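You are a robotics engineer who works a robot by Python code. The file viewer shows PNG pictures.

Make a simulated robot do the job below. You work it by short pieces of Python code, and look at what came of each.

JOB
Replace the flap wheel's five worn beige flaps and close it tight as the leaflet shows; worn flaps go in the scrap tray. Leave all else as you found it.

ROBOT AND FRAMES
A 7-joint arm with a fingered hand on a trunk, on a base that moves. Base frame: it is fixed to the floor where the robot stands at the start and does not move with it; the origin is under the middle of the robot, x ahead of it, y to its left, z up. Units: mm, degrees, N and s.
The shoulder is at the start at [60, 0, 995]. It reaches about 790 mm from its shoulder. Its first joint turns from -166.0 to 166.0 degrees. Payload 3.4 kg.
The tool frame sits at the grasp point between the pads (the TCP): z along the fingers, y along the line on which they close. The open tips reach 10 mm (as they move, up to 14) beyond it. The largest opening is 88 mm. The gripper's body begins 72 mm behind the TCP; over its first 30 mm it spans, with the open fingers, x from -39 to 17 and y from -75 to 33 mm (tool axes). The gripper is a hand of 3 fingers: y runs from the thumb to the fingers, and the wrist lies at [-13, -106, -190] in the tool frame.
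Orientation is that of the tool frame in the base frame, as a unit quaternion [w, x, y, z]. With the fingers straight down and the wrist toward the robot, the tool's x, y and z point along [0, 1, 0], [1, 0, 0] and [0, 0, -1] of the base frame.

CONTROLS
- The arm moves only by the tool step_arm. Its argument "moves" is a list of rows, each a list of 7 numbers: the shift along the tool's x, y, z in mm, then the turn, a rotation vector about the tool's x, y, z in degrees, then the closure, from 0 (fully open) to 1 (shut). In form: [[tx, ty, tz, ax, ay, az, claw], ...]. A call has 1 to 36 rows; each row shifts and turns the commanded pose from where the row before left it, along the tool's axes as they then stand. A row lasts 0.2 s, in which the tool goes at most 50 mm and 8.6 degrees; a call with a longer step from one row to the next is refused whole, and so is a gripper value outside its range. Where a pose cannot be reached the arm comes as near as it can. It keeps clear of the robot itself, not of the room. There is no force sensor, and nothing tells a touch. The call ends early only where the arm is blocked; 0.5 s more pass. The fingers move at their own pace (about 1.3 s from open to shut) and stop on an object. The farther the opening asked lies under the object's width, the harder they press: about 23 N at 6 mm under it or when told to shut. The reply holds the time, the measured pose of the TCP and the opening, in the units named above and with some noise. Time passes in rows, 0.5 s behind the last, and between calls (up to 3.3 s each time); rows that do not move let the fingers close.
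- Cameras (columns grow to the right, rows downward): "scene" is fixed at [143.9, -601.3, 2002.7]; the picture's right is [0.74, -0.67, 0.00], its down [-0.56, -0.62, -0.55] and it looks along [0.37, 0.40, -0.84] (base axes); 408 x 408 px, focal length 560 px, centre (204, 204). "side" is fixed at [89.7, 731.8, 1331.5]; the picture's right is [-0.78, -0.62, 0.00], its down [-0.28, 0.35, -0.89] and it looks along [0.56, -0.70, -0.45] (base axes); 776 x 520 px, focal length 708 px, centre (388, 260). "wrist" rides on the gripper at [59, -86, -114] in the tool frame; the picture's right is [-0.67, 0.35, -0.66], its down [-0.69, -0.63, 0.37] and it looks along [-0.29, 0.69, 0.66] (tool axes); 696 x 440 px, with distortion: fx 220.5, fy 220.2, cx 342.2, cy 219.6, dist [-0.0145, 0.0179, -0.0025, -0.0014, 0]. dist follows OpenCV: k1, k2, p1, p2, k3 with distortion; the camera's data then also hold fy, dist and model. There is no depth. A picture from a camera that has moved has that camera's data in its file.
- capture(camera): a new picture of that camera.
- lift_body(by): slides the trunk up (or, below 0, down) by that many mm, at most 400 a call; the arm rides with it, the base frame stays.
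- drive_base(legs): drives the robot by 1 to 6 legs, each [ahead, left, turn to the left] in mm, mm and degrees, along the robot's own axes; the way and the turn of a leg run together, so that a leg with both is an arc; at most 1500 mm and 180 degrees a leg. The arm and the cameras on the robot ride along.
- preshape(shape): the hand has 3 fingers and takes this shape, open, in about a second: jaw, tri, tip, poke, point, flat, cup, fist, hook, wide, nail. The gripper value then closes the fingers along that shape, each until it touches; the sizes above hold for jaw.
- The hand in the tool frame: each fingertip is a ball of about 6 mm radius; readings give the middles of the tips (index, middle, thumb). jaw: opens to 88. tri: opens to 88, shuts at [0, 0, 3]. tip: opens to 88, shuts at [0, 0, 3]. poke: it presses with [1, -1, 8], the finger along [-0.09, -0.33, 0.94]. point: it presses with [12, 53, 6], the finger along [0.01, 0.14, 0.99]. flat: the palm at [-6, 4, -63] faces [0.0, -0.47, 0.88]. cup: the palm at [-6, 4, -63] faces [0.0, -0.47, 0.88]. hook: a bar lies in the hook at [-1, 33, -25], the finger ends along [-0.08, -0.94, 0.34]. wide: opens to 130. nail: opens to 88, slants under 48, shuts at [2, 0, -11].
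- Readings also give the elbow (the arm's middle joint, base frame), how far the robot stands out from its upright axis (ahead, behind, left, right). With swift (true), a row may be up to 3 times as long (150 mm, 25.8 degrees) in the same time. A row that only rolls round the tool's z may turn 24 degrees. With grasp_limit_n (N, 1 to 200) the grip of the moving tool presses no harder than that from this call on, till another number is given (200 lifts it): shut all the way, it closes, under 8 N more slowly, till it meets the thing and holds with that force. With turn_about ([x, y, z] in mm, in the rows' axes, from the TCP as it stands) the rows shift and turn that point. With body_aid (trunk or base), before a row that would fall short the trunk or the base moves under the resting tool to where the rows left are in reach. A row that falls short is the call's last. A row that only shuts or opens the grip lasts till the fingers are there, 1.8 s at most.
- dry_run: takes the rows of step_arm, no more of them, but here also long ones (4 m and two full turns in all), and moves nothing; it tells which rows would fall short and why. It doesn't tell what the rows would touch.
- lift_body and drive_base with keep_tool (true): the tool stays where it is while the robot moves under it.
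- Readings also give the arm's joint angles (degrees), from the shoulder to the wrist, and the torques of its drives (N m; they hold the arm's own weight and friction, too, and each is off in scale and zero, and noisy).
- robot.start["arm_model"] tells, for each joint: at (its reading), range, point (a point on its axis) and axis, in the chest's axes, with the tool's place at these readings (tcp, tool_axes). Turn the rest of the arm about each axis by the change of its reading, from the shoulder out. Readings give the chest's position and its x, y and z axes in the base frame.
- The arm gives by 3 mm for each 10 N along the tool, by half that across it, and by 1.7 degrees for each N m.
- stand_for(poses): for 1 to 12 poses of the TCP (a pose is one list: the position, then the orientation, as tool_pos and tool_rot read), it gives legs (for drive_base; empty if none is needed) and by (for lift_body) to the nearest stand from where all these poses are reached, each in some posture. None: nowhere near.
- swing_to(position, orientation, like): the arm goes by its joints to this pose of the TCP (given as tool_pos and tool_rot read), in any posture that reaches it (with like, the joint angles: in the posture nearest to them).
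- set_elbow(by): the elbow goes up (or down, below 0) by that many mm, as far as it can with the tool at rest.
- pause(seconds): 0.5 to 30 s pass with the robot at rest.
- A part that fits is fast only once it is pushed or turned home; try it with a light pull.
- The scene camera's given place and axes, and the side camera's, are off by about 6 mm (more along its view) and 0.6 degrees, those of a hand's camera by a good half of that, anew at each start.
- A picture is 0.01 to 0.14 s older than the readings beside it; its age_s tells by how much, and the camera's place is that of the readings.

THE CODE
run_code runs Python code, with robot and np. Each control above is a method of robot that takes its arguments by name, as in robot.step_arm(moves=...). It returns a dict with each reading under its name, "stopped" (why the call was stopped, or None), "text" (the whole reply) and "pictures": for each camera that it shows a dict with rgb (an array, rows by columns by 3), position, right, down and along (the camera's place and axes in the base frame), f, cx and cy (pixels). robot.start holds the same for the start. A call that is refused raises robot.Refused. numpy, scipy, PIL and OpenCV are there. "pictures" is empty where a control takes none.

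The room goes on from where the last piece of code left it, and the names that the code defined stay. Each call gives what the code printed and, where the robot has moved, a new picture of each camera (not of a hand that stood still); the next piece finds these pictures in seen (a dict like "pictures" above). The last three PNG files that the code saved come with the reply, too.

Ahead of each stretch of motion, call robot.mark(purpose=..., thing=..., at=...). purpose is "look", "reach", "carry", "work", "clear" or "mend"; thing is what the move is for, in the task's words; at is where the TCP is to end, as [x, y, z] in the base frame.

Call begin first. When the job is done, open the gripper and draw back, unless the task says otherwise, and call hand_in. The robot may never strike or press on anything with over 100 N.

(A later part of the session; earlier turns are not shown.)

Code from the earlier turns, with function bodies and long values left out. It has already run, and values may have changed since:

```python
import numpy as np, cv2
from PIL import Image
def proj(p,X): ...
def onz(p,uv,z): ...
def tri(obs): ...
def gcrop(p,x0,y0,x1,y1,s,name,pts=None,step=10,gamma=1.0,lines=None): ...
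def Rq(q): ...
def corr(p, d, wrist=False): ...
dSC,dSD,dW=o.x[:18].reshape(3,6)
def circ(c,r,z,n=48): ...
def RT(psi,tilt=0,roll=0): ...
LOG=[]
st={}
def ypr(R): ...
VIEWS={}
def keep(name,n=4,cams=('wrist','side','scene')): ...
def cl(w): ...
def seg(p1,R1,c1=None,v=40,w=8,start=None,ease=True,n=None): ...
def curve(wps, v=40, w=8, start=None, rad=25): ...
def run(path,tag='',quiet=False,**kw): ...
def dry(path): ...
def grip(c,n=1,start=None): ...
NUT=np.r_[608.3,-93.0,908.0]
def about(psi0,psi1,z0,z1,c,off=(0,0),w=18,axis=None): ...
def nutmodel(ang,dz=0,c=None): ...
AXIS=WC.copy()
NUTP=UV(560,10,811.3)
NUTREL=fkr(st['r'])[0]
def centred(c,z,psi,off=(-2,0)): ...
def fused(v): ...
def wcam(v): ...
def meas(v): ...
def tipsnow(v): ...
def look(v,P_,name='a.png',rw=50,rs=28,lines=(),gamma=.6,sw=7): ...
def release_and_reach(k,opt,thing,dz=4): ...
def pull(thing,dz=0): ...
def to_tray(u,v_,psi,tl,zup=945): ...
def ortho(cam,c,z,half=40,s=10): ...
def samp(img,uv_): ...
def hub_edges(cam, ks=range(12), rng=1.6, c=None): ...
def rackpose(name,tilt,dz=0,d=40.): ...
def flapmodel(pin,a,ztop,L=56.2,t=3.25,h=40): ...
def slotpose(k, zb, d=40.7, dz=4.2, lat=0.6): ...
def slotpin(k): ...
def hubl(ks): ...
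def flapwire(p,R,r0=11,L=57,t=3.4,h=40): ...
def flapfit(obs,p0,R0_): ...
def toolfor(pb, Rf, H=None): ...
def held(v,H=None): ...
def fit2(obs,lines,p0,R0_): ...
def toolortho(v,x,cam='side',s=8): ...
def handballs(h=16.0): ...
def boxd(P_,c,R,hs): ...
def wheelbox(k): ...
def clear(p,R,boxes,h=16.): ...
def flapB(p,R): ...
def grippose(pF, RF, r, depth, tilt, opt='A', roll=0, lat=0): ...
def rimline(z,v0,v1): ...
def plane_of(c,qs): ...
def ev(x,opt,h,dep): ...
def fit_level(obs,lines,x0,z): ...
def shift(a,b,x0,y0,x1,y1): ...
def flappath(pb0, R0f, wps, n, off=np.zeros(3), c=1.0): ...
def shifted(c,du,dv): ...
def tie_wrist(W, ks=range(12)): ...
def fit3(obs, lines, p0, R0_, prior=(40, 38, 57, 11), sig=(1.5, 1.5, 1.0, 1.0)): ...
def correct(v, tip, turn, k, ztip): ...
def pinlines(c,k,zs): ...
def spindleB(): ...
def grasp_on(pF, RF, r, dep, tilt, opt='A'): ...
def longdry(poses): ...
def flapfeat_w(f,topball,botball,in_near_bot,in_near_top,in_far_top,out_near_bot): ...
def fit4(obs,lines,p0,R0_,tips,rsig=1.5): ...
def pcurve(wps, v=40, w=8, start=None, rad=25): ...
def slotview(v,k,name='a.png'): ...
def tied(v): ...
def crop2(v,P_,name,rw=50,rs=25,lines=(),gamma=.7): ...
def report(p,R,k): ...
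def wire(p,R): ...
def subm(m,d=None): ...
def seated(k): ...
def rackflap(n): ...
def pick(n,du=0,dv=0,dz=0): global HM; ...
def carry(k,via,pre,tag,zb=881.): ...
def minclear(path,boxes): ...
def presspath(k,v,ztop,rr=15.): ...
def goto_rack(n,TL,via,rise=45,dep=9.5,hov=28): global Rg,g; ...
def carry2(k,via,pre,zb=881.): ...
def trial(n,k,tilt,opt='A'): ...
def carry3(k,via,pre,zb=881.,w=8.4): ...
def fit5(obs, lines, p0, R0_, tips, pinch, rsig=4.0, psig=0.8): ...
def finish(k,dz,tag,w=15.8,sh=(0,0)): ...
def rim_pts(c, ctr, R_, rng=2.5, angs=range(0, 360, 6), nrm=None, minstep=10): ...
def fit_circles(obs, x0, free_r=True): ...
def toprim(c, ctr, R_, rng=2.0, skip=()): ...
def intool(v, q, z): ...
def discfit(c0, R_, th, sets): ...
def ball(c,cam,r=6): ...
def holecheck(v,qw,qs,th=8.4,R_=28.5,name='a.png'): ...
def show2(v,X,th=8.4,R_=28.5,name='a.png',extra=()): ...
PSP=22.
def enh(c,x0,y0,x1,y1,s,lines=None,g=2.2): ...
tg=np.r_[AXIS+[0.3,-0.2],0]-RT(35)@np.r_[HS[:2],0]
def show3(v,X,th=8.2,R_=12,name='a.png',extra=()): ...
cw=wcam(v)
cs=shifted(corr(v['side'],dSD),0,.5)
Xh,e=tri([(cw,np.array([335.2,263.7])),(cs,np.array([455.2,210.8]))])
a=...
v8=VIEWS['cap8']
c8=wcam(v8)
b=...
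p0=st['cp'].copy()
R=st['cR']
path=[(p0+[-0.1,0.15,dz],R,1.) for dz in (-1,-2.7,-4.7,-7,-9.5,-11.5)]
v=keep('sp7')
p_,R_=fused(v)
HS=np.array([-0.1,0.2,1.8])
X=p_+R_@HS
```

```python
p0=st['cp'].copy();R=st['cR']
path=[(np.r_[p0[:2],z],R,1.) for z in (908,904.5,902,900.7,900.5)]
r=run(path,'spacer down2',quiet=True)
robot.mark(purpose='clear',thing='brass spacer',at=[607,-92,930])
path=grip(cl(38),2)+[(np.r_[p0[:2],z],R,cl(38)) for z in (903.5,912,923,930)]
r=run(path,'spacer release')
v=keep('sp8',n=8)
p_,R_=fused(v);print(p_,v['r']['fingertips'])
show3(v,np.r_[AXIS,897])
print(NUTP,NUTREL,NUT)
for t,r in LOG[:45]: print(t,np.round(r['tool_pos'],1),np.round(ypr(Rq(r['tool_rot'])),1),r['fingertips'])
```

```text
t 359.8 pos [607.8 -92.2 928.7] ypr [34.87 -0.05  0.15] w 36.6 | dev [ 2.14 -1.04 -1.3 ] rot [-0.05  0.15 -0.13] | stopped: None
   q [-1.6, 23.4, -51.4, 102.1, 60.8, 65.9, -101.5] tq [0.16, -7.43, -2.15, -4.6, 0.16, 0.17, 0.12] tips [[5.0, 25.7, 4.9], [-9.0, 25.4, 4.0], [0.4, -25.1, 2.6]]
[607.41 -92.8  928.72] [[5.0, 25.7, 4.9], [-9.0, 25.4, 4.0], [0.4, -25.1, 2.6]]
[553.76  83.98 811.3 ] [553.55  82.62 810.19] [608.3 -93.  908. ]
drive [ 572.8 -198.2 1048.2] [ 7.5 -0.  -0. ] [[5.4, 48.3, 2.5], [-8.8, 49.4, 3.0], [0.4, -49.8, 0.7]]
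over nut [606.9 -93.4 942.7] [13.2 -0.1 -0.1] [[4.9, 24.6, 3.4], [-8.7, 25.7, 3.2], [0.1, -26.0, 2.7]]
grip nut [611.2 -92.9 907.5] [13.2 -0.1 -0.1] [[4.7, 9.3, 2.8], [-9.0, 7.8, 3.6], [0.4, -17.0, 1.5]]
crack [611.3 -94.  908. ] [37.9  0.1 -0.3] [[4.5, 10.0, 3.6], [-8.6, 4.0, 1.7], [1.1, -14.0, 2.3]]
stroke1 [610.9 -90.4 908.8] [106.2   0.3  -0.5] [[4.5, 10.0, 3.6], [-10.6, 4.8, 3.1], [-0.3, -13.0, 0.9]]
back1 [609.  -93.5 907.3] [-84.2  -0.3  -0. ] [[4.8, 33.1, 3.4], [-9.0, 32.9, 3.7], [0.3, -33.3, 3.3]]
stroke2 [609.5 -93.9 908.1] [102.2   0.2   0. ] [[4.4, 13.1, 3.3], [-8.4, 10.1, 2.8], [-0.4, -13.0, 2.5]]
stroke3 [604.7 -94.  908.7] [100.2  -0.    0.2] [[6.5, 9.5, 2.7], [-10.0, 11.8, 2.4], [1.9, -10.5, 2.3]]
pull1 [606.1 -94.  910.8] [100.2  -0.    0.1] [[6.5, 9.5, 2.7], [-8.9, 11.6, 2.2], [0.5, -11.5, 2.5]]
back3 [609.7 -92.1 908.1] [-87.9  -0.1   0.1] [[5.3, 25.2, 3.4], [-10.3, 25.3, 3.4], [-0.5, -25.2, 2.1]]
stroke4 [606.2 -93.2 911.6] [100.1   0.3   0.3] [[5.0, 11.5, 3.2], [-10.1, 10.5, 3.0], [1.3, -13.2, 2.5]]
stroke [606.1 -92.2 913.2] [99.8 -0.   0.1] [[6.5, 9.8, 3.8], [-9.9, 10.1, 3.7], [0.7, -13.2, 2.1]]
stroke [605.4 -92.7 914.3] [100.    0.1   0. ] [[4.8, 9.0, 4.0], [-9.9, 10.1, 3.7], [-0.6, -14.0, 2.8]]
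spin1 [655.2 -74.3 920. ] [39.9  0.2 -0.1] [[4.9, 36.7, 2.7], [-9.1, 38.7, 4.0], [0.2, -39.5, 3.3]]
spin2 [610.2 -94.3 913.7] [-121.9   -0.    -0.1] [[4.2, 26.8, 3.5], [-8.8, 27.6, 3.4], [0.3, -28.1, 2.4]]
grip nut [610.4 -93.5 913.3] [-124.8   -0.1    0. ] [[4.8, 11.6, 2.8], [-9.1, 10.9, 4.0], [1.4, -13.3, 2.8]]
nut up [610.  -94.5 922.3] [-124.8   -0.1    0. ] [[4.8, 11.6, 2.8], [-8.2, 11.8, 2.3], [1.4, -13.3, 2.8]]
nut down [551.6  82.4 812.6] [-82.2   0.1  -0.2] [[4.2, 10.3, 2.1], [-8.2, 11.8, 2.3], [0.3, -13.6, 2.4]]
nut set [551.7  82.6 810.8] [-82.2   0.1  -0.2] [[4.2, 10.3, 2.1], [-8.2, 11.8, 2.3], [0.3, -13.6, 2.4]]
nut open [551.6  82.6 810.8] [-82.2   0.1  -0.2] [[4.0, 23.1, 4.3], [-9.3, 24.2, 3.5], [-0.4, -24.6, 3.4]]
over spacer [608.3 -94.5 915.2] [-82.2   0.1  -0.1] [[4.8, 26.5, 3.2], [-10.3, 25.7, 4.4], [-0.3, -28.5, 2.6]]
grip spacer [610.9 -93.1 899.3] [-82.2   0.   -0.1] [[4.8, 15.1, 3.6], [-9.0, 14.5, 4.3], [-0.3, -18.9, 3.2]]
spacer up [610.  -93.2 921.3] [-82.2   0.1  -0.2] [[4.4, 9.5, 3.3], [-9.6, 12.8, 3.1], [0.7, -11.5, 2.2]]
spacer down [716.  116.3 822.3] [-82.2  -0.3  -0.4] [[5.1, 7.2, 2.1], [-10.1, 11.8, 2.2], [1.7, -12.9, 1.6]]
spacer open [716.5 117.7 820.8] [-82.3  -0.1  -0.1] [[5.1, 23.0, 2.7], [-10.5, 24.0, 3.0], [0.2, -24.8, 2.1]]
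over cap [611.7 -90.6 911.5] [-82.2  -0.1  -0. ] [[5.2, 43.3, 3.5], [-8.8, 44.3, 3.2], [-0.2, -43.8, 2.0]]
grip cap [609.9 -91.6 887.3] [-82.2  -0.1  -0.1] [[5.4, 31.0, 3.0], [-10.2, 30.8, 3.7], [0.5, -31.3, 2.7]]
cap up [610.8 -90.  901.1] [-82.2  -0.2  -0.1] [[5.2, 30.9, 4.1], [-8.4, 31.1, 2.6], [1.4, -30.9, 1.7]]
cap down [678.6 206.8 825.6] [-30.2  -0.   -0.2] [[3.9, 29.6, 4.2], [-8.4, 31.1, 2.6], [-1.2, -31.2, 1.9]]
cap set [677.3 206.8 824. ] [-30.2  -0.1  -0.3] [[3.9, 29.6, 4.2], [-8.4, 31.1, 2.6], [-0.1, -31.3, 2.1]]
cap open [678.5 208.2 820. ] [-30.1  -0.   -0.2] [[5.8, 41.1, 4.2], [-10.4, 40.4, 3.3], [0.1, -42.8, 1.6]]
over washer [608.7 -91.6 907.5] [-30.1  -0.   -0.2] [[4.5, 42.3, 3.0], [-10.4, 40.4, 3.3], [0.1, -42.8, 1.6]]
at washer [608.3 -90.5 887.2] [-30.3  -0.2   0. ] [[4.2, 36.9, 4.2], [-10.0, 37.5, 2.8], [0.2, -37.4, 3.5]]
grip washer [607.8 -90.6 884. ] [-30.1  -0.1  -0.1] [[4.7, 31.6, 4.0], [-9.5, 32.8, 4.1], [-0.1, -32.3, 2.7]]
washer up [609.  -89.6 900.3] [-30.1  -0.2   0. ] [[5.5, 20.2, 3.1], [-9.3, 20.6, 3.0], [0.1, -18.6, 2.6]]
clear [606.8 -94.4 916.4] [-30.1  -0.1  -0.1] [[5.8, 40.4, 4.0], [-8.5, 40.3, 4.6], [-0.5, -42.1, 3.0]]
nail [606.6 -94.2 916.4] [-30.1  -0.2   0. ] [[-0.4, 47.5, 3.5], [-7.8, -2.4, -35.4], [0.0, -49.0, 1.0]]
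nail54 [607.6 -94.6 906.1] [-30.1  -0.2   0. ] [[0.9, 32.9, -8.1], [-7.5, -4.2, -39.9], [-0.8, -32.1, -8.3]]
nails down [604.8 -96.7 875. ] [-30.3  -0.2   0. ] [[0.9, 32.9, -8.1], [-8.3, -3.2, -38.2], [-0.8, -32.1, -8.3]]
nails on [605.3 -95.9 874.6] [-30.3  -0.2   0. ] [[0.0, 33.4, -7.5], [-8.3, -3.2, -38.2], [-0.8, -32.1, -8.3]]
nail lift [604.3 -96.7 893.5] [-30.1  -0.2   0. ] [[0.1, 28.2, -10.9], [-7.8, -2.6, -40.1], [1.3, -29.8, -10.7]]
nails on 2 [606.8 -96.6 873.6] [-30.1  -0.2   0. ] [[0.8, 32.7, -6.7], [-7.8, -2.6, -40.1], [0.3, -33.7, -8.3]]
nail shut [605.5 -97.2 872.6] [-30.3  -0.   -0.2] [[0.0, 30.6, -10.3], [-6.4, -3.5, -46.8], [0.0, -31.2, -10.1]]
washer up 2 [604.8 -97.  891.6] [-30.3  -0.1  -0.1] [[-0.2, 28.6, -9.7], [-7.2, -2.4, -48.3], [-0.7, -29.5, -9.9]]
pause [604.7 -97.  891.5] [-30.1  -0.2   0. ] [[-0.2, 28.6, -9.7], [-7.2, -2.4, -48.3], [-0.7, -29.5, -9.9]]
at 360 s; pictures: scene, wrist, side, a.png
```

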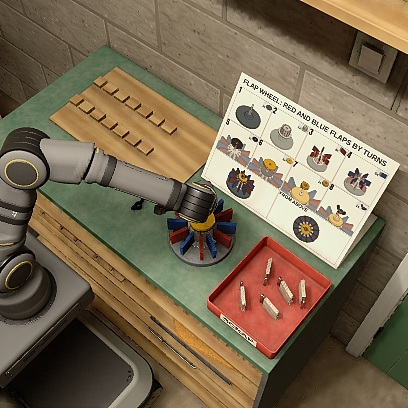

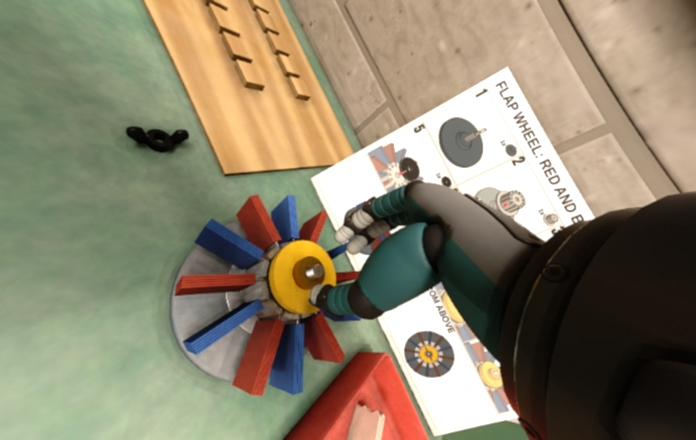

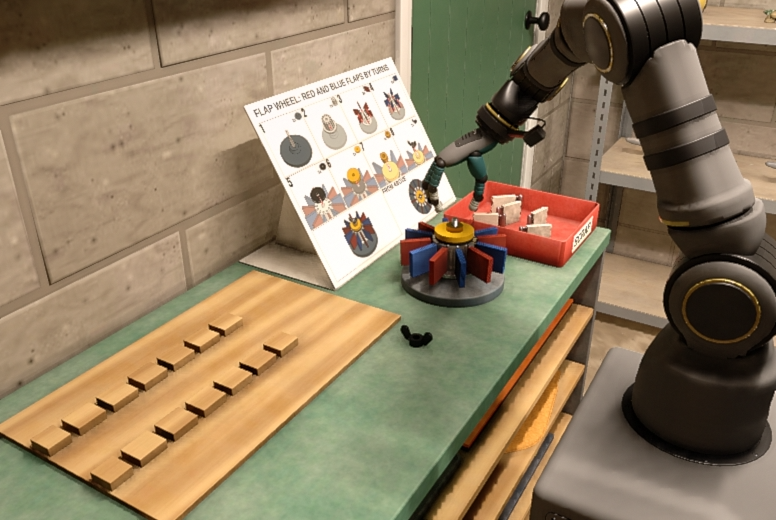

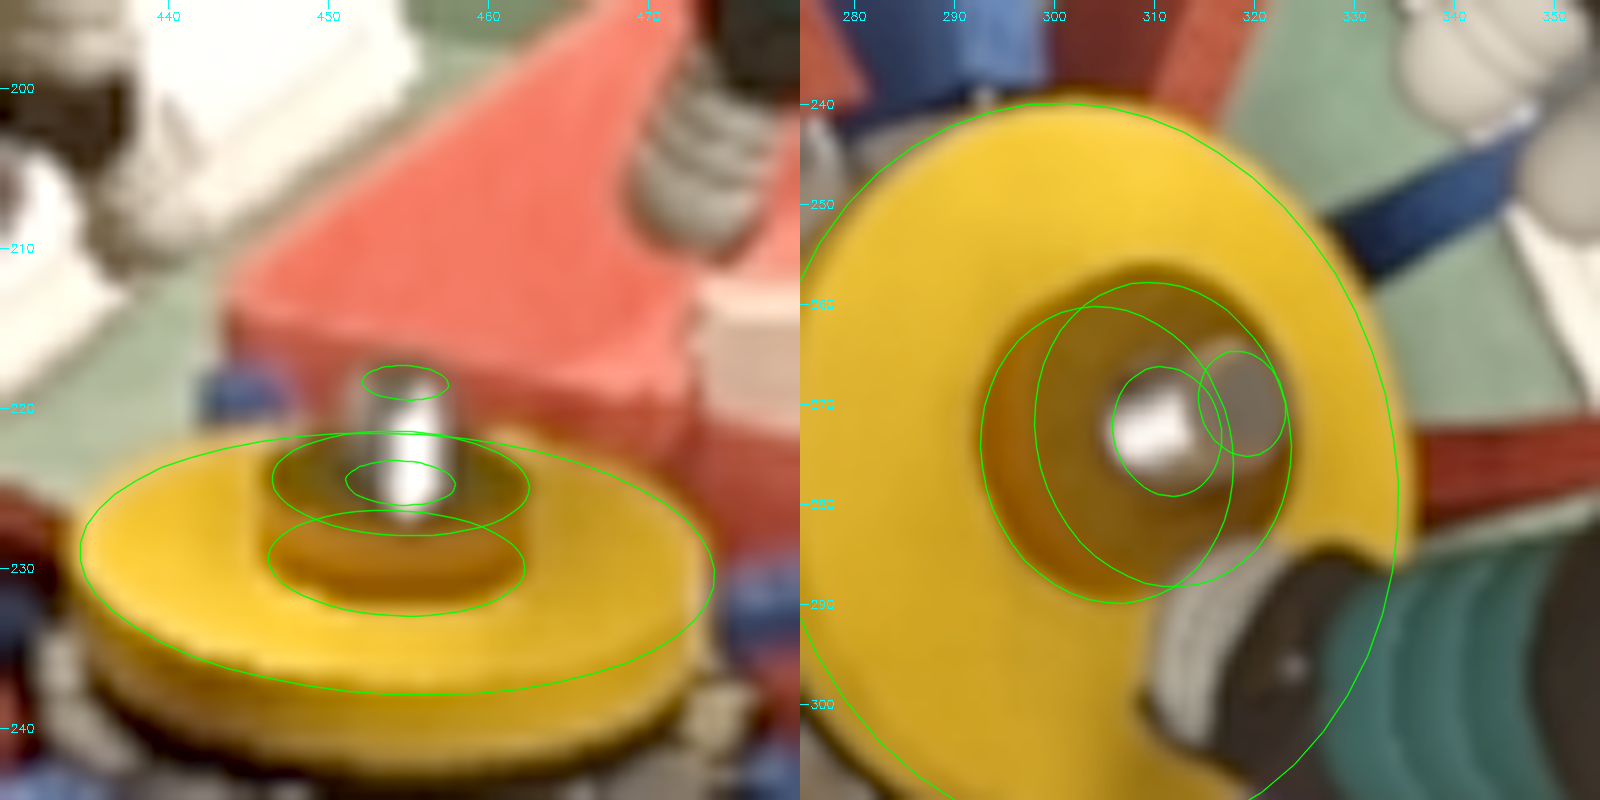

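```python
v=VIEWS['sp8'];NC=np.array([552.0,82.5]);
def nutov(v,c,ang,dz,name='a.png',rw=40,rs=22,cams=None):
    out=[]
    for cam,r_ in zip(cams or (wcam(v),shifted(corr(v['side'],dSD),0,.5),corr(v['scene'],dSC)),(rw,rs,14)):
        u_,v_=proj(cam,np.r_[c,905+dz])[0];s=int(round(280/r_))
        out.append(gcrop(cam,round(u_-r_),round(v_-r_),round(u_-r_)+2*r_,round(v_-r_)+2*r_,s,None,gamma=.5,lines=[proj(cam,l) for l in nutmodel(ang,dz,c)]))
    h=max(o.shape[0] for o in out);Image.fromarray(np.hstack([np.pad(o,((0,h-o.shape[0]),(0,0),(0,0))) for o in out])).save(name)
nutov(v,NC,7.6,-95.8)
vg=VIEWS['nut_up'];
a=gcrop(vg['wrist'],290,215,380,305,8,None,gamma=.5);b=gcrop(VIEWS['nut_down']['wrist'],290,215,380,305,8,None,gamma=.5)
Image.fromarray(np.hstack([a,b])).save('b.png')
```

```text
at 360 s; pictures: a.png, b.png
```

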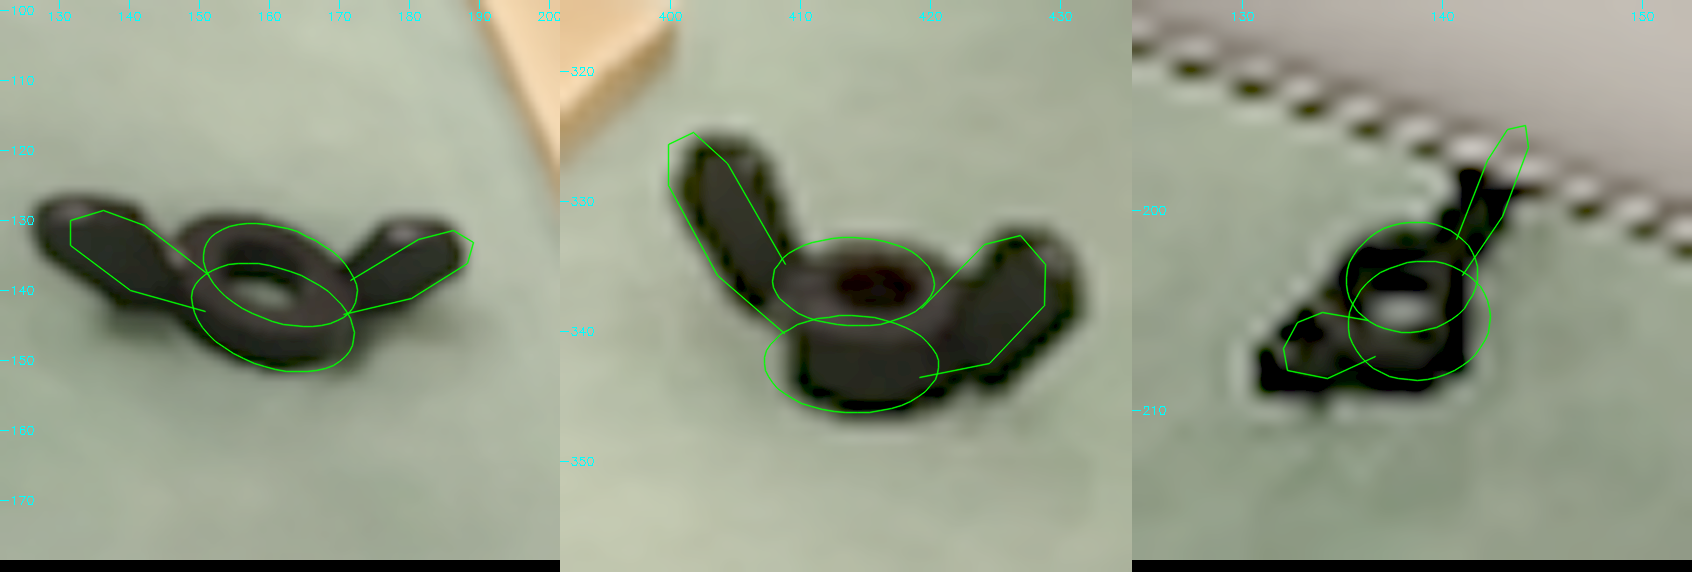

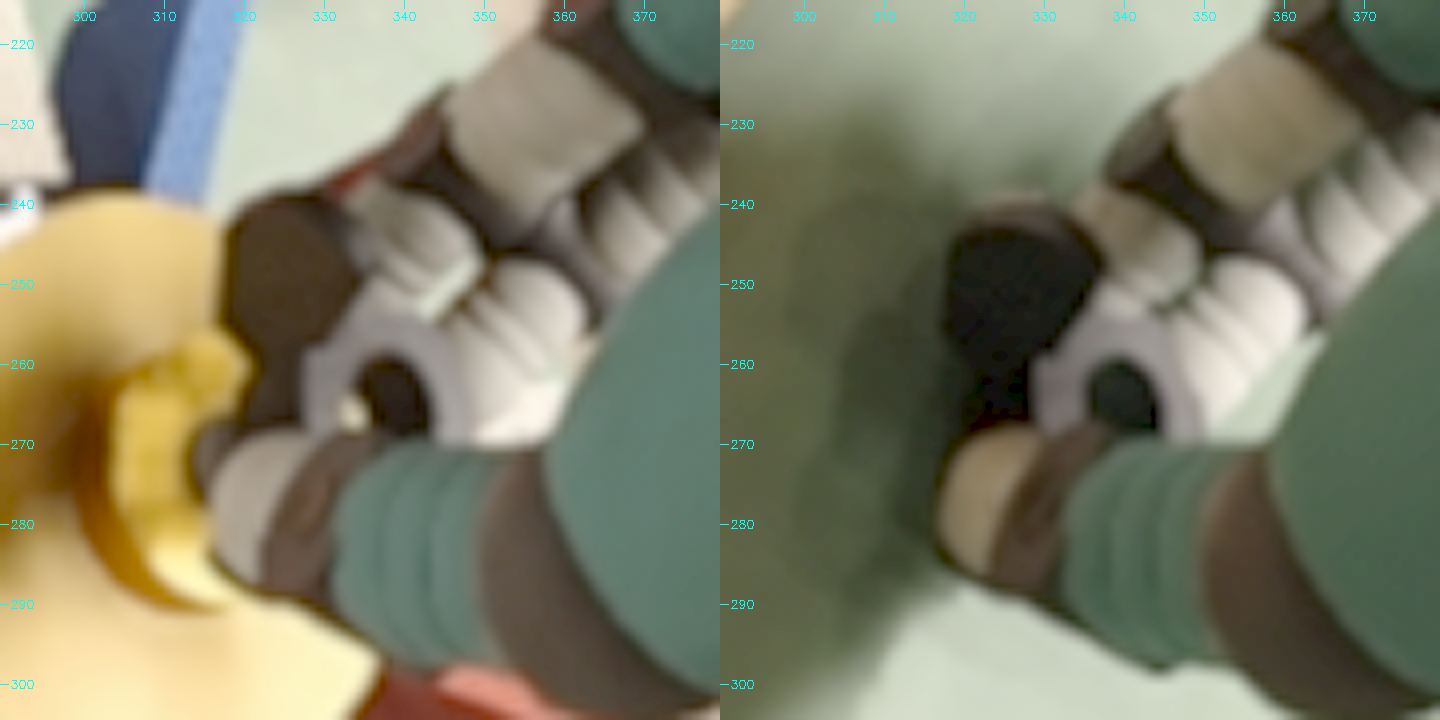

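```python
NC=np.array([550.5,82.3]);PN=97.6
tgt=centred(NC,830,PN,(-1.7,0))
path=curve([(np.r_[585,-15,928],(62,0),cl(38)),(np.r_[tgt[:2]+[2,-6],872],(PN,0),cl(38)),(tgt,(PN,0),cl(38))],v=36,w=8,rad=40)
dry(path)
p2=seg(centred(NC,811.5,PN,(-1.7,0)),RT(PN),cl(38),v=10,start=path[-1])
p3=curve([(np.r_[NC+[3,-8],880],(PN,0),1.),(np.r_[AXIS+[-10,35],936],(PN,0),1.),(np.r_[AXIS,915],(PN,0),1.)],v=45,start=p2[-1])
p4=about(PN,-120,915,914,1.,off=(-1.5,0),w=22)
print(len(path),len(p2),len(p3),len(p4))
dry(path+p2+p3+p4)
```

```text
every row is in reach
fingertips at the last pose, as now bent (base frame): [[542.0, 105.0, 826.0], [556.0, 107.0, 827.0], [554.0, 56.0, 828.0]]
10 3 7 11
every row is in reach
fingertips at the last pose, as now bent (base frame): [[603.0, -118.0, 910.0], [591.0, -112.0, 911.0], [624.0, -73.0, 912.0]]
at 360 s; pictures: scene, wrist, side
```

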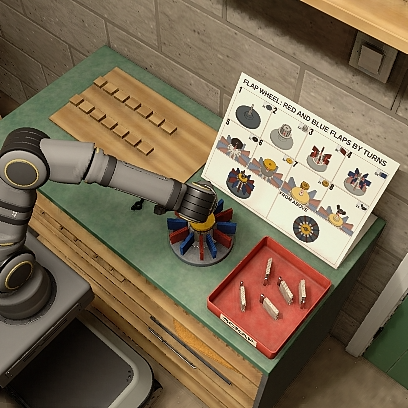

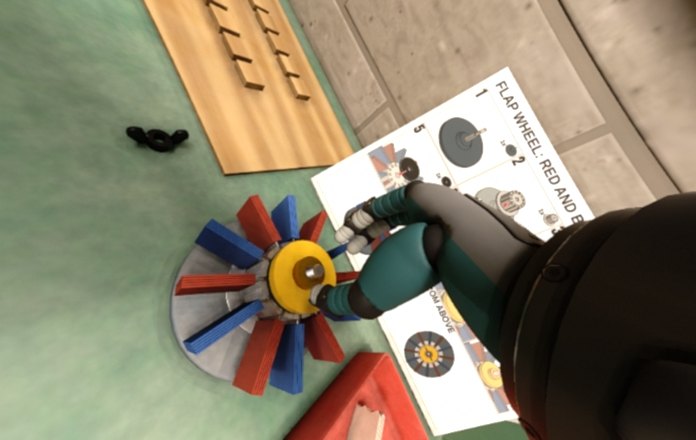

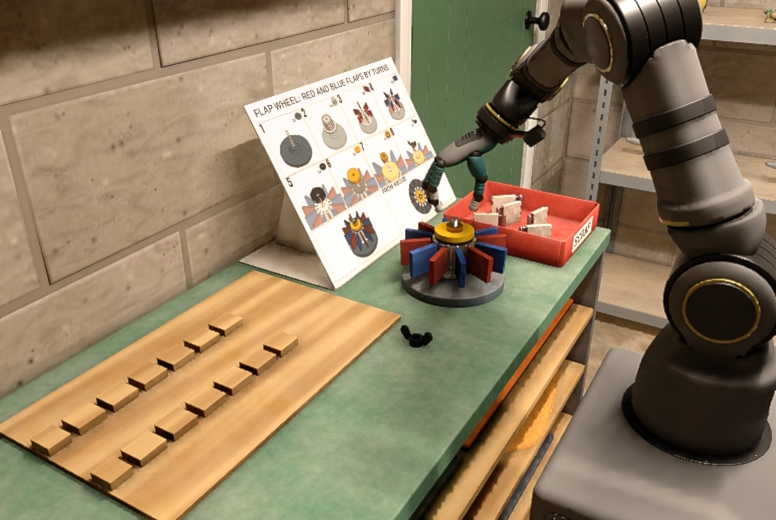

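```python
robot.mark(purpose='reach',thing='wing nut',at=list(np.round(centred(NC,811.5,PN,(-1.7,0)),1)))
r=run(path,'to nut')
v=keep('n1')
print(meas(v),v['r']['fingertips'])
nutov(v,NC,7.6,-95.8,rw=35)
```

```text
t 362.3 pos [550.4  80.5 830.4] ypr [97.57 -0.13  0.22] w 36.6 | dev [ 1.59 -1.58  0.4 ] rot [-0.24  0.1  -0.03] | stopped: None
   q [-10.0, 29.1, -34.0, 110.3, 52.3, 73.3, -141.7] tq [-0.17, -8.56, -1.58, -3.27, 0.14, 0.27, 0.05] tips [[5.0, 25.7, 4.9], [-9.0, 25.4, 4.0], [0.4, -25.1, 2.6]]
[549.95  80.78 829.59] [[5.0, 25.7, 4.9], [-9.0, 25.4, 4.0], [0.4, -25.1, 2.6]]
at 362 s; pictures: scene, wrist, side, a.png
```

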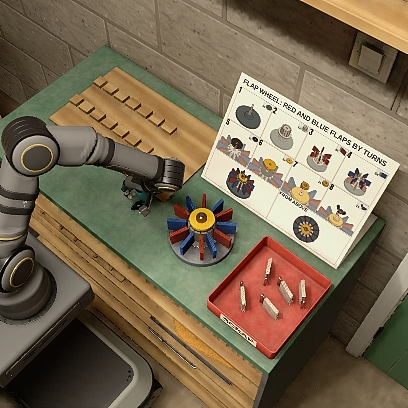

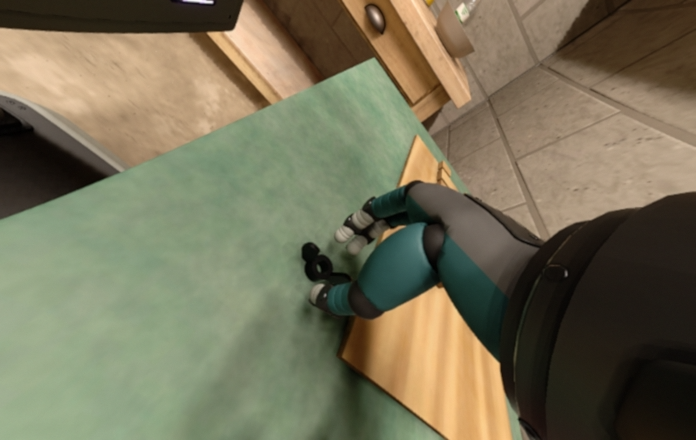

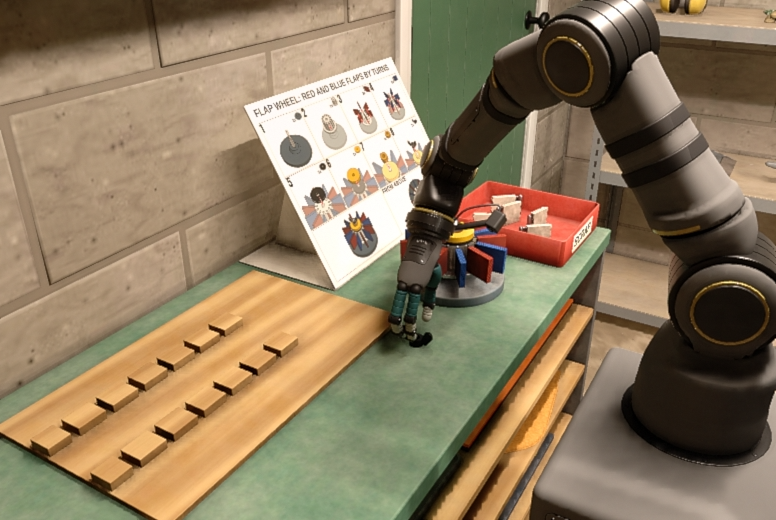

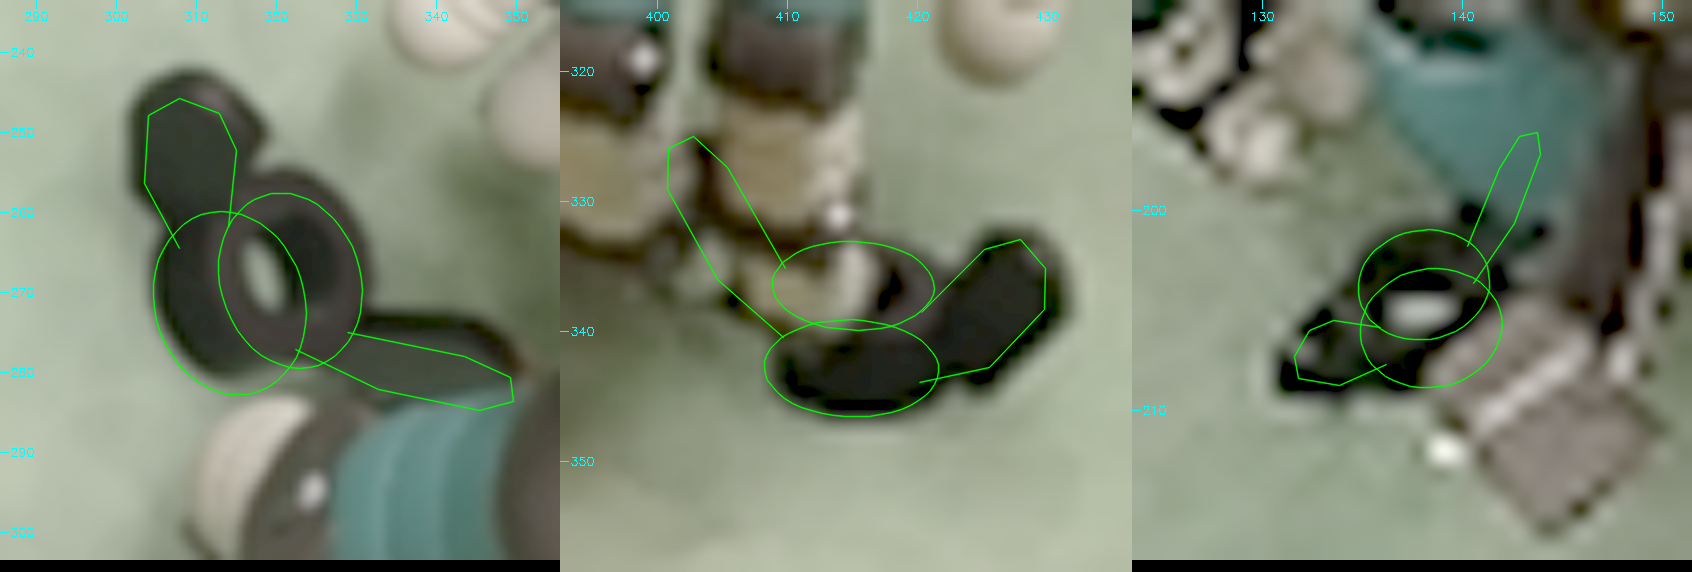

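```python
v=VIEWS['n1'];cw=wcam(v)
Xn=onz(cw,np.array([321.9,266.2]),810.9);p_,R_=fused(v);print(Xn,R_.T@(Xn-p_))
want=np.array([-1.7,-0.3])
d=R_@np.r_[(R_.T@(Xn-p_))[:2]-want,0];print(d)
tgt=st['cp']+d;tgt[2]=811.6
path=seg(tgt,RT(PN),cl(38),v=6);path+=grip(cl(38),1,start=path[-1])
r=run(path,'astride nut')
v=keep('n2')
print(meas(v),v['r']['fingertips'])
NC=Xn[:2]
nutov(v,NC,7.6,-95.8,rw=35)
```

```text
[549.31  83.43 810.9 ] [ 0.24  2.79 18.67]
[-2.33  2.81 -0.01]
t 363.6 pos [547.2  83.1 812.2] ypr [97.57 -0.13  0.22] w 36.6 | dev [ 0.71 -1.78  0.6 ] rot [-0.24  0.1  -0.03] | stopped: None
   q [-9.3, 31.2, -32.7, 111.3, 54.0, 71.2, -143.8] tq [0.11, -8.6, -1.88, -3.26, 0.11, 0.3, 0.01] tips [[5.0, 25.7, 4.9], [-9.0, 25.4, 4.0], [0.4, -25.1, 2.6]]
[547.25  83.69 811.71] [[5.0, 25.7, 4.9], [-9.0, 25.4, 4.0], [0.4, -25.1, 2.6]]
at 364 s; pictures: scene, wrist, side, a.png
```

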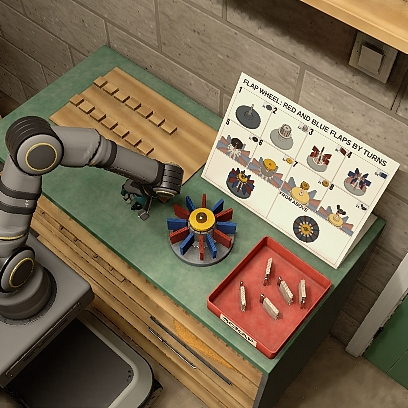

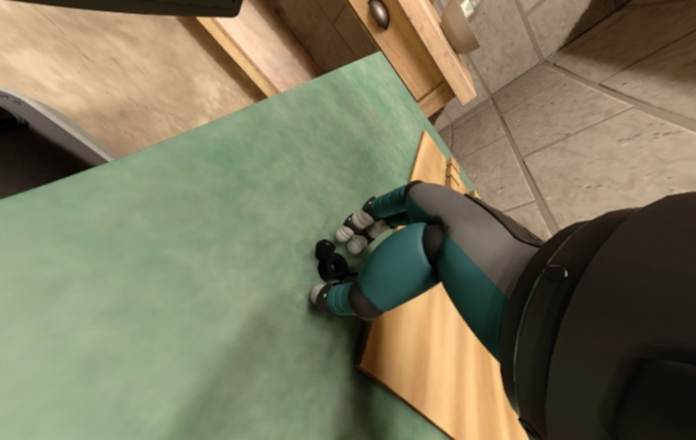

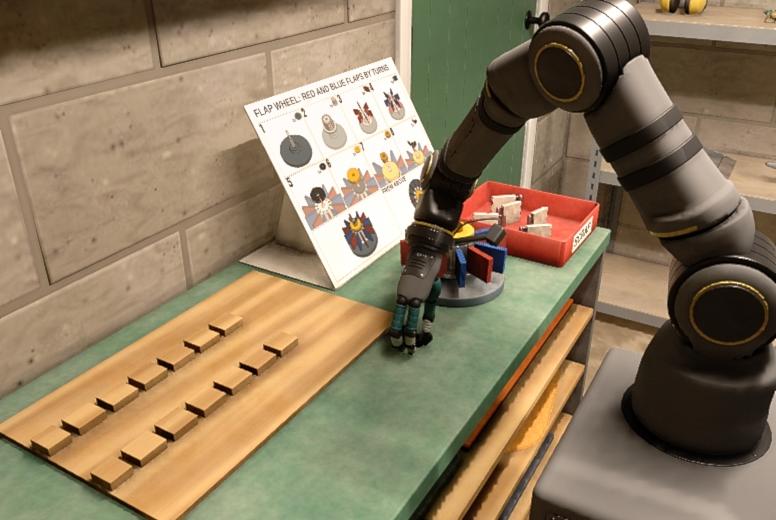

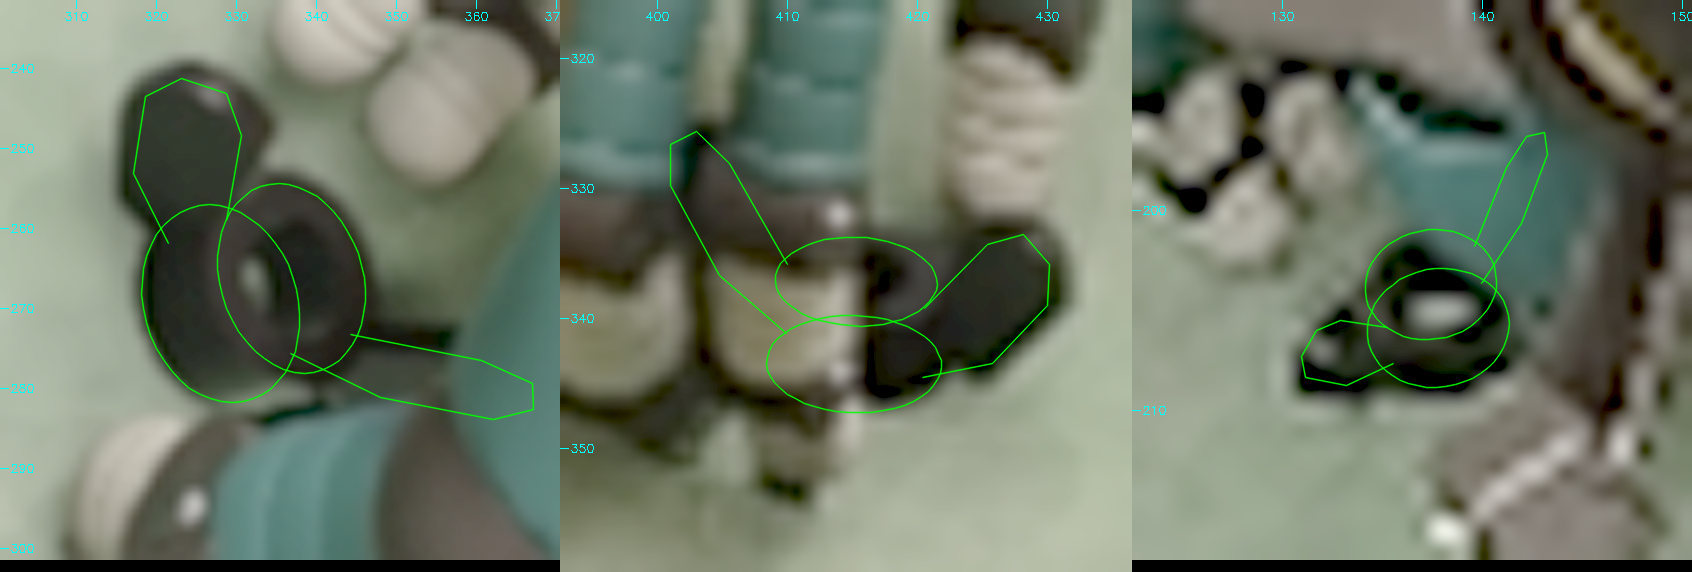

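```python
p0=st['cp'].copy();R=st['cR']
path=[(p0+[0,0,-.7],R,cl(38))]*2
path+=grip(1.,3,start=path[-1])
r=run(path,'grip nut2',grasp_limit_n=12)
v=keep('n3',cams=('wrist','side'))
robot.mark(purpose='carry',thing='wing nut',at=[606,-93,914])
p0=st['cp'].copy()
r=run([(p0+[0,0,dz],R,1.) for dz in (2,6,12,18,21)],'lift nut2')
v=keep('n4')
print(meas(v),v['r']['fingertips'])
ims=[gcrop(VIEWS[k]['wrist'],305,230,365,290,9,None,gamma=.45) for k in ('n3','n4','nut_up')]
Image.fromarray(np.hstack(ims)).save('a.png')
```

```text
t 365.8 pos [548.5  84.7 810.6] ypr [97.57 -0.13  0.22] w 11.4 | dev [ 2.01 -0.18 -0.3 ] rot [-0.24  0.1  -0.03] | stopped: None
   q [-9.2, 31.4, -32.6, 111.3, 54.2, 71.1, -143.9] tq [-0.43, -9.03, -1.67, -3.49, 0.1, 0.27, 0.06] tips [[6.1, 8.9, 3.9], [-8.9, 10.8, 2.9], [-0.3, -14.0, 1.3]]
t 367.4 pos [547.4  82.9 832.1] ypr [97.57 -0.13  0.22] w 11.4 | dev [ 0.91 -1.98  0.2 ] rot [-0.24  0.1  -0.03] | stopped: None
   q [-11.1, 28.7, -34.9, 111.0, 52.6, 73.2, -141.6] tq [-0.49, -8.34, -1.87, -3.91, 0.15, 0.43, 0.05] tips [[6.1, 8.9, 3.9], [-8.9, 10.8, 2.9], [-0.3, -14.0, 1.3]]
[547.84  83.09 831.31] [[6.1, 8.9, 3.9], [-8.9, 10.8, 2.9], [-0.3, -14.0, 1.3]]
at 367 s; pictures: scene, wrist, side, a.png
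```

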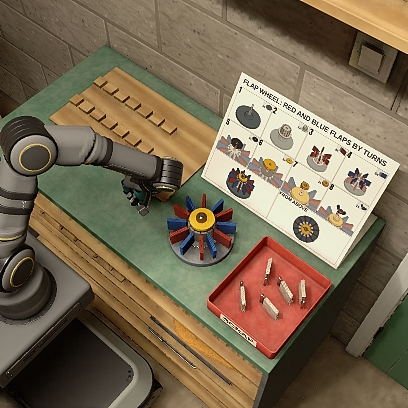

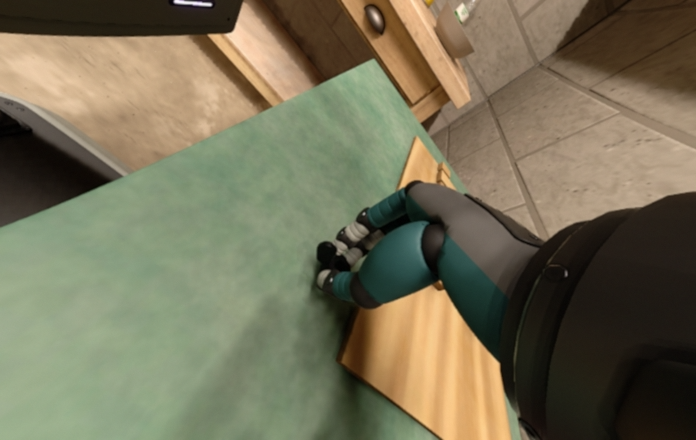

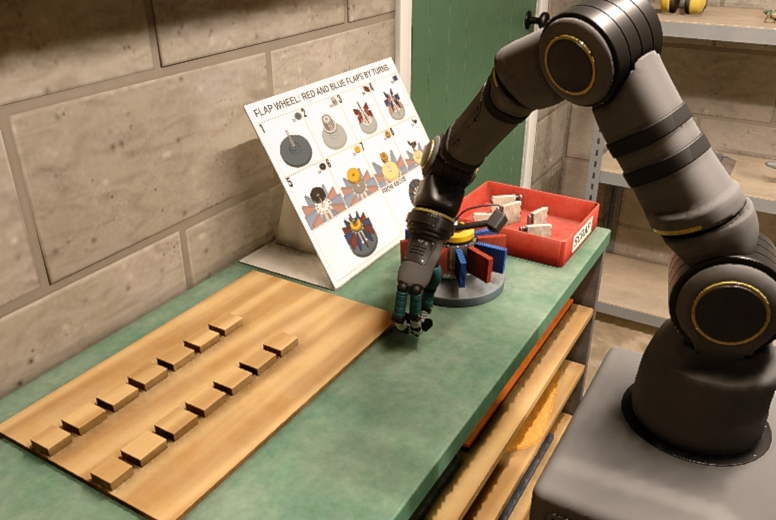

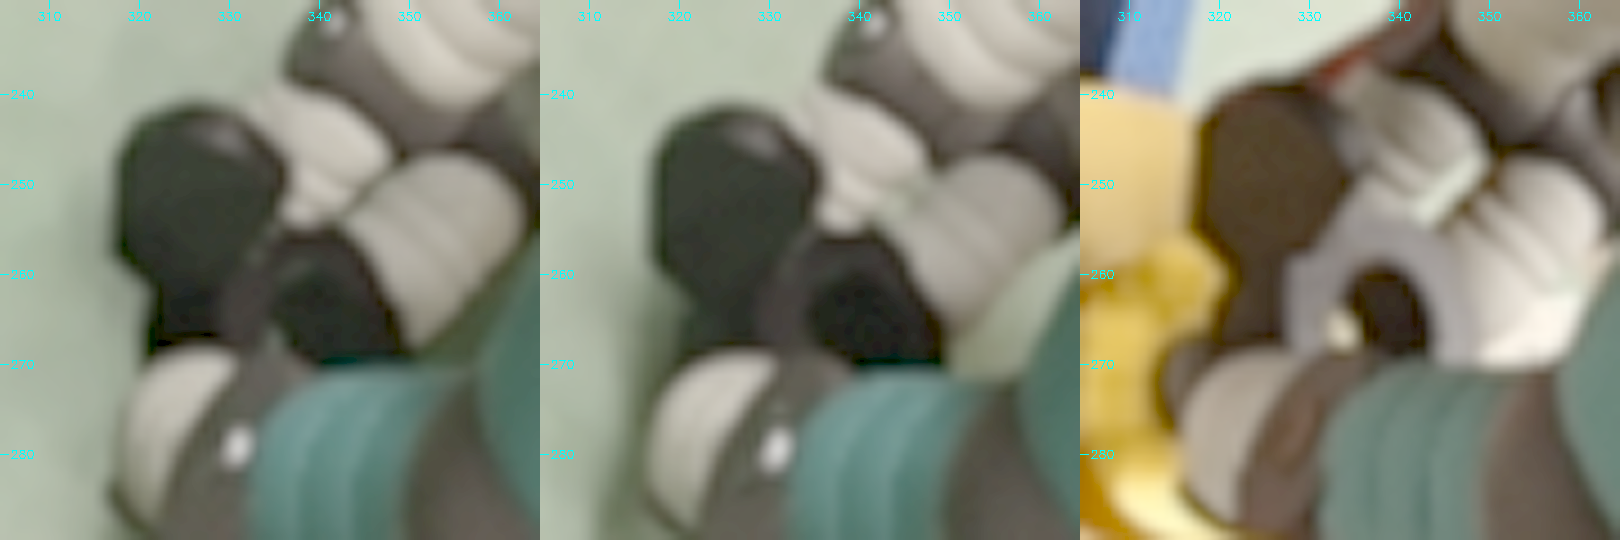

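```python
v=VIEWS['n3'];print(meas(v));HN=intool(v,(339.3,266.6),-0.4);print(HN,intool(VIEWS['nut_up'],(338.0,264.5),0.3),meas(VIEWS['nut_gripped']))
tg=np.r_[AXIS+[0.2,-0.2],0]-RT(PN)@np.r_[HN[:2],0];tg[2]=921.3;tg[:2]-=[1.3,-1.3]
p0=st['cp'].copy()
path=curve([(p0+[3,-10,55],(PN,0),1.),(np.r_[tg[:2]+[-16,50],938],(PN,0),1.),(np.r_[tg[:2]+[-1,4],934],(PN,0),1.)],v=34,w=8,rad=40)
path+=seg(tg,RT(PN),1.,v=5,start=path[-1])
path+=grip(1.,1,start=path[-1])
dry(path)
r=run(path,'nut to spindle')
v=keep('n5',n=8)
p_,R_=fused(v);X=p_+R_@HN;print(p_,v['r']['fingertips'],X-np.r_[AXIS,907.2])
def show4(v,X,ang,name='a.png',extra=(),gamma=.55):
    cw=wcam(v);cs=shifted(corr(v['side'],dSD),0,.5)
    sp=[circ(AXIS,4,907.2),circ(AXIS,29.7,889),circ(AXIS,12.3,897.3),circ(X,4.3,X[2])]+nutmodel(ang,X[2]-906.6,X[:2])+list(extra)
    a=gcrop(cs,430,195,480,245,16,None,gamma=gamma,lines=[proj(cs,l) for l in sp])
    b=gcrop(cw,275,230,355,310,10,None,gamma=gamma,lines=[proj(cw,l) for l in sp])
    Image.fromarray(np.hstack([a,b])).save(name)
show4(v,X,7.6)
```

```text
[547.32  83.54 810.71]
[-2.95 -0.61 -0.4 ] [-1.7   0.48  0.3 ] [609.62 -94.09 913.3 ]
every row is in reach
fingertips at the last pose, as now bent (base frame): [[600.0, -84.0, 917.0], [613.0, -80.0, 918.0], [608.0, -106.0, 919.0]]
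t 370.2 pos [606.4 -93.1 921.7] ypr [97.57 -0.24  0.1 ] w 13.0 | dev [ 2.73 -1.65  0.4 ] rot [-0.13  0.22 -0.03] | stopped: None
   q [15.7, 44.9, -37.7, 67.7, 49.2, 104.9, -141.3] tq [0.12, -11.29, -2.51, -4.17, 0.12, 0.27, 0.04] tips [[4.7, 8.6, 3.8], [-8.9, 10.8, 2.9], [-0.3, -14.0, 1.3]]
[606.09 -92.65 921.82] [[4.7, 8.6, 3.8], [-8.9, 10.8, 2.9], [-0.3, -14.0, 1.3]] [ 1.32 -0.11 15.01]
at 370 s; pictures: scene, wrist, side, a.png
```

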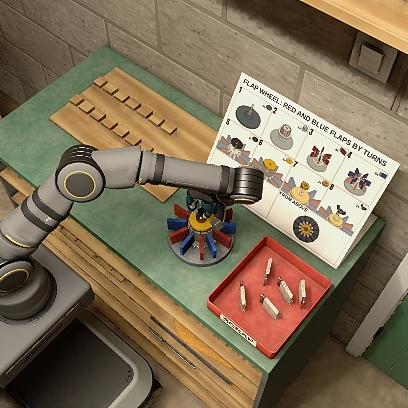

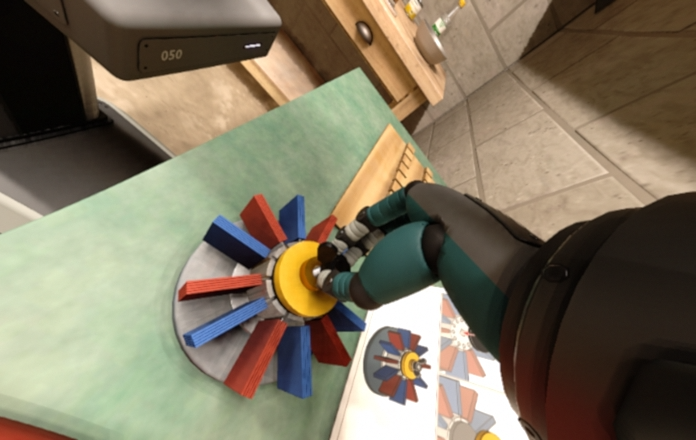

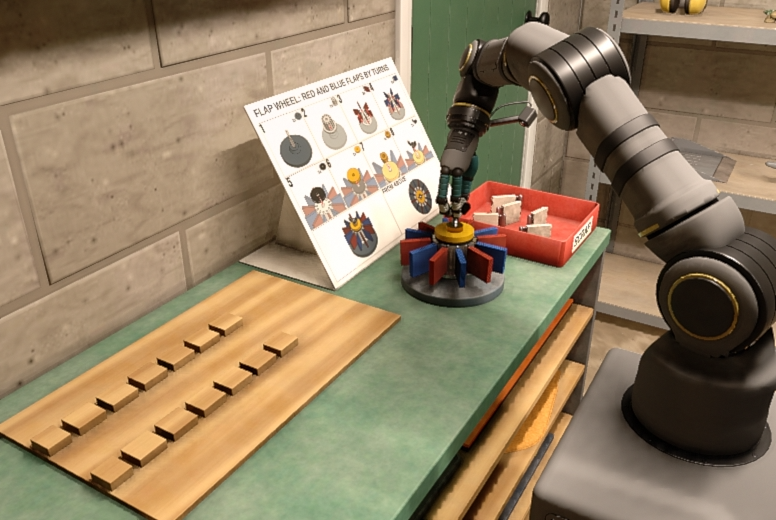

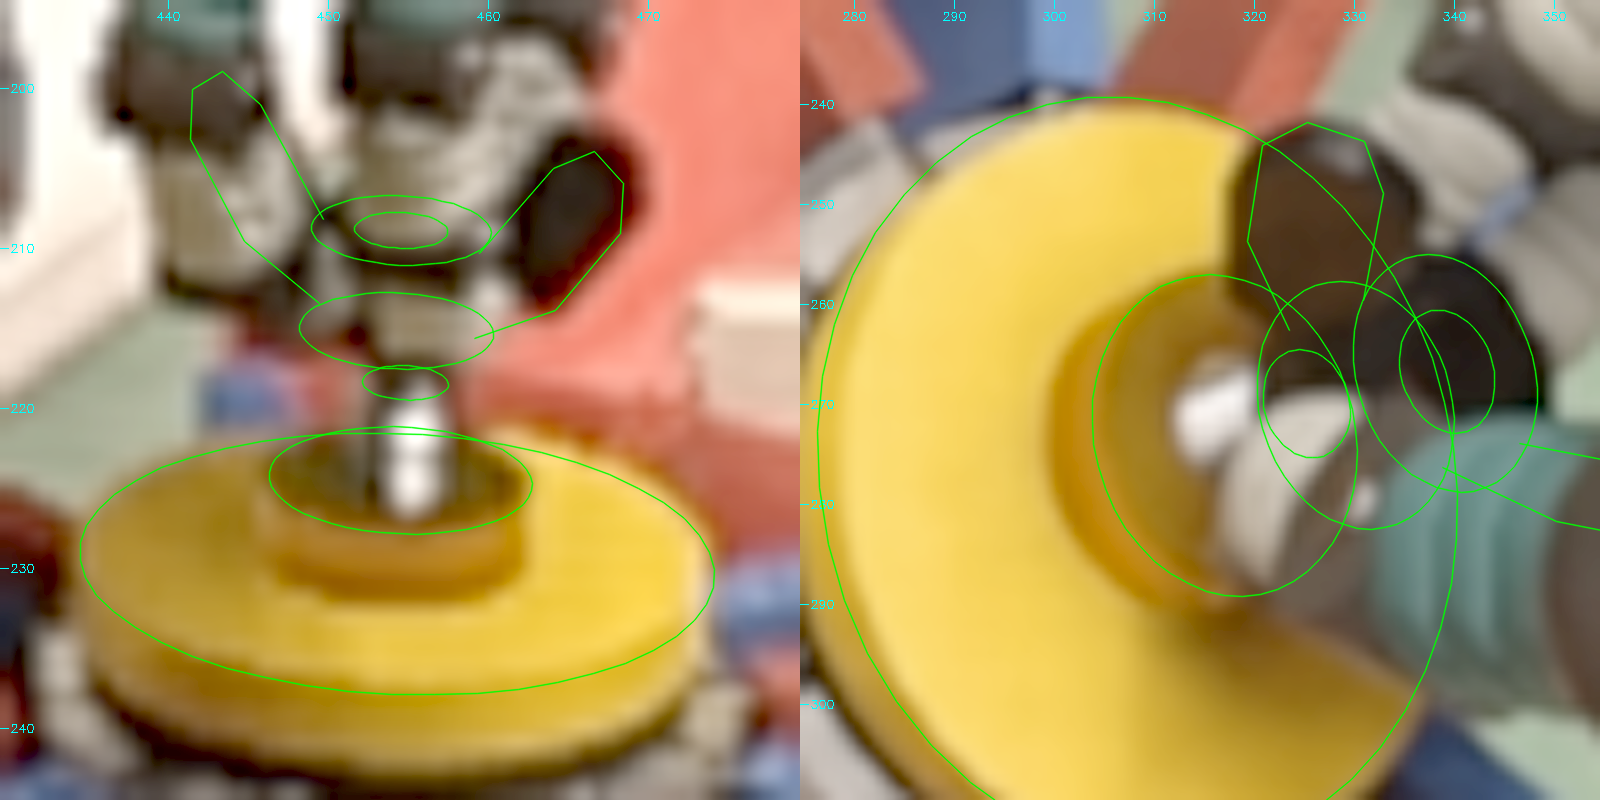

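```python
p0=st['cp'].copy();R=st['cR']
path=[(p0+[-0.9,0.3,-1],R,1.),(p0+[-0.9,0.3,-2.3],R,1.),(p0+[-0.9,0.3,-3],R,1.)]
r=run(path,'nut mouth')
v=keep('n6',n=8)
p_,R_=fused(v);X=p_+R_@HN;print(p_,v['r']['fingertips'],X-np.r_[AXIS,907.2])
show4(v,X,7.6)
```

```text
t 371.0 pos [604.  -92.5 917.1] ypr [97.57 -0.13  0.22] w 13.0 | dev [ 1.23 -1.35 -1.2 ] rot [-0.24  0.1  -0.03] | stopped: None
   q [15.5, 44.8, -37.7, 68.5, 49.0, 104.3, -141.6] tq [-0.2, -11.1, -2.42, -3.86, 0.08, 0.28, 0.03] tips [[4.7, 8.6, 3.8], [-8.9, 10.8, 2.9], [-0.3, -14.0, 1.3]]
[604.17 -92.05 918.25] [[4.7, 8.6, 3.8], [-8.9, 10.8, 2.9], [-0.3, -14.0, 1.3]] [-0.6   0.49 11.44]
at 371 s; pictures: scene, wrist, side, a.png
```

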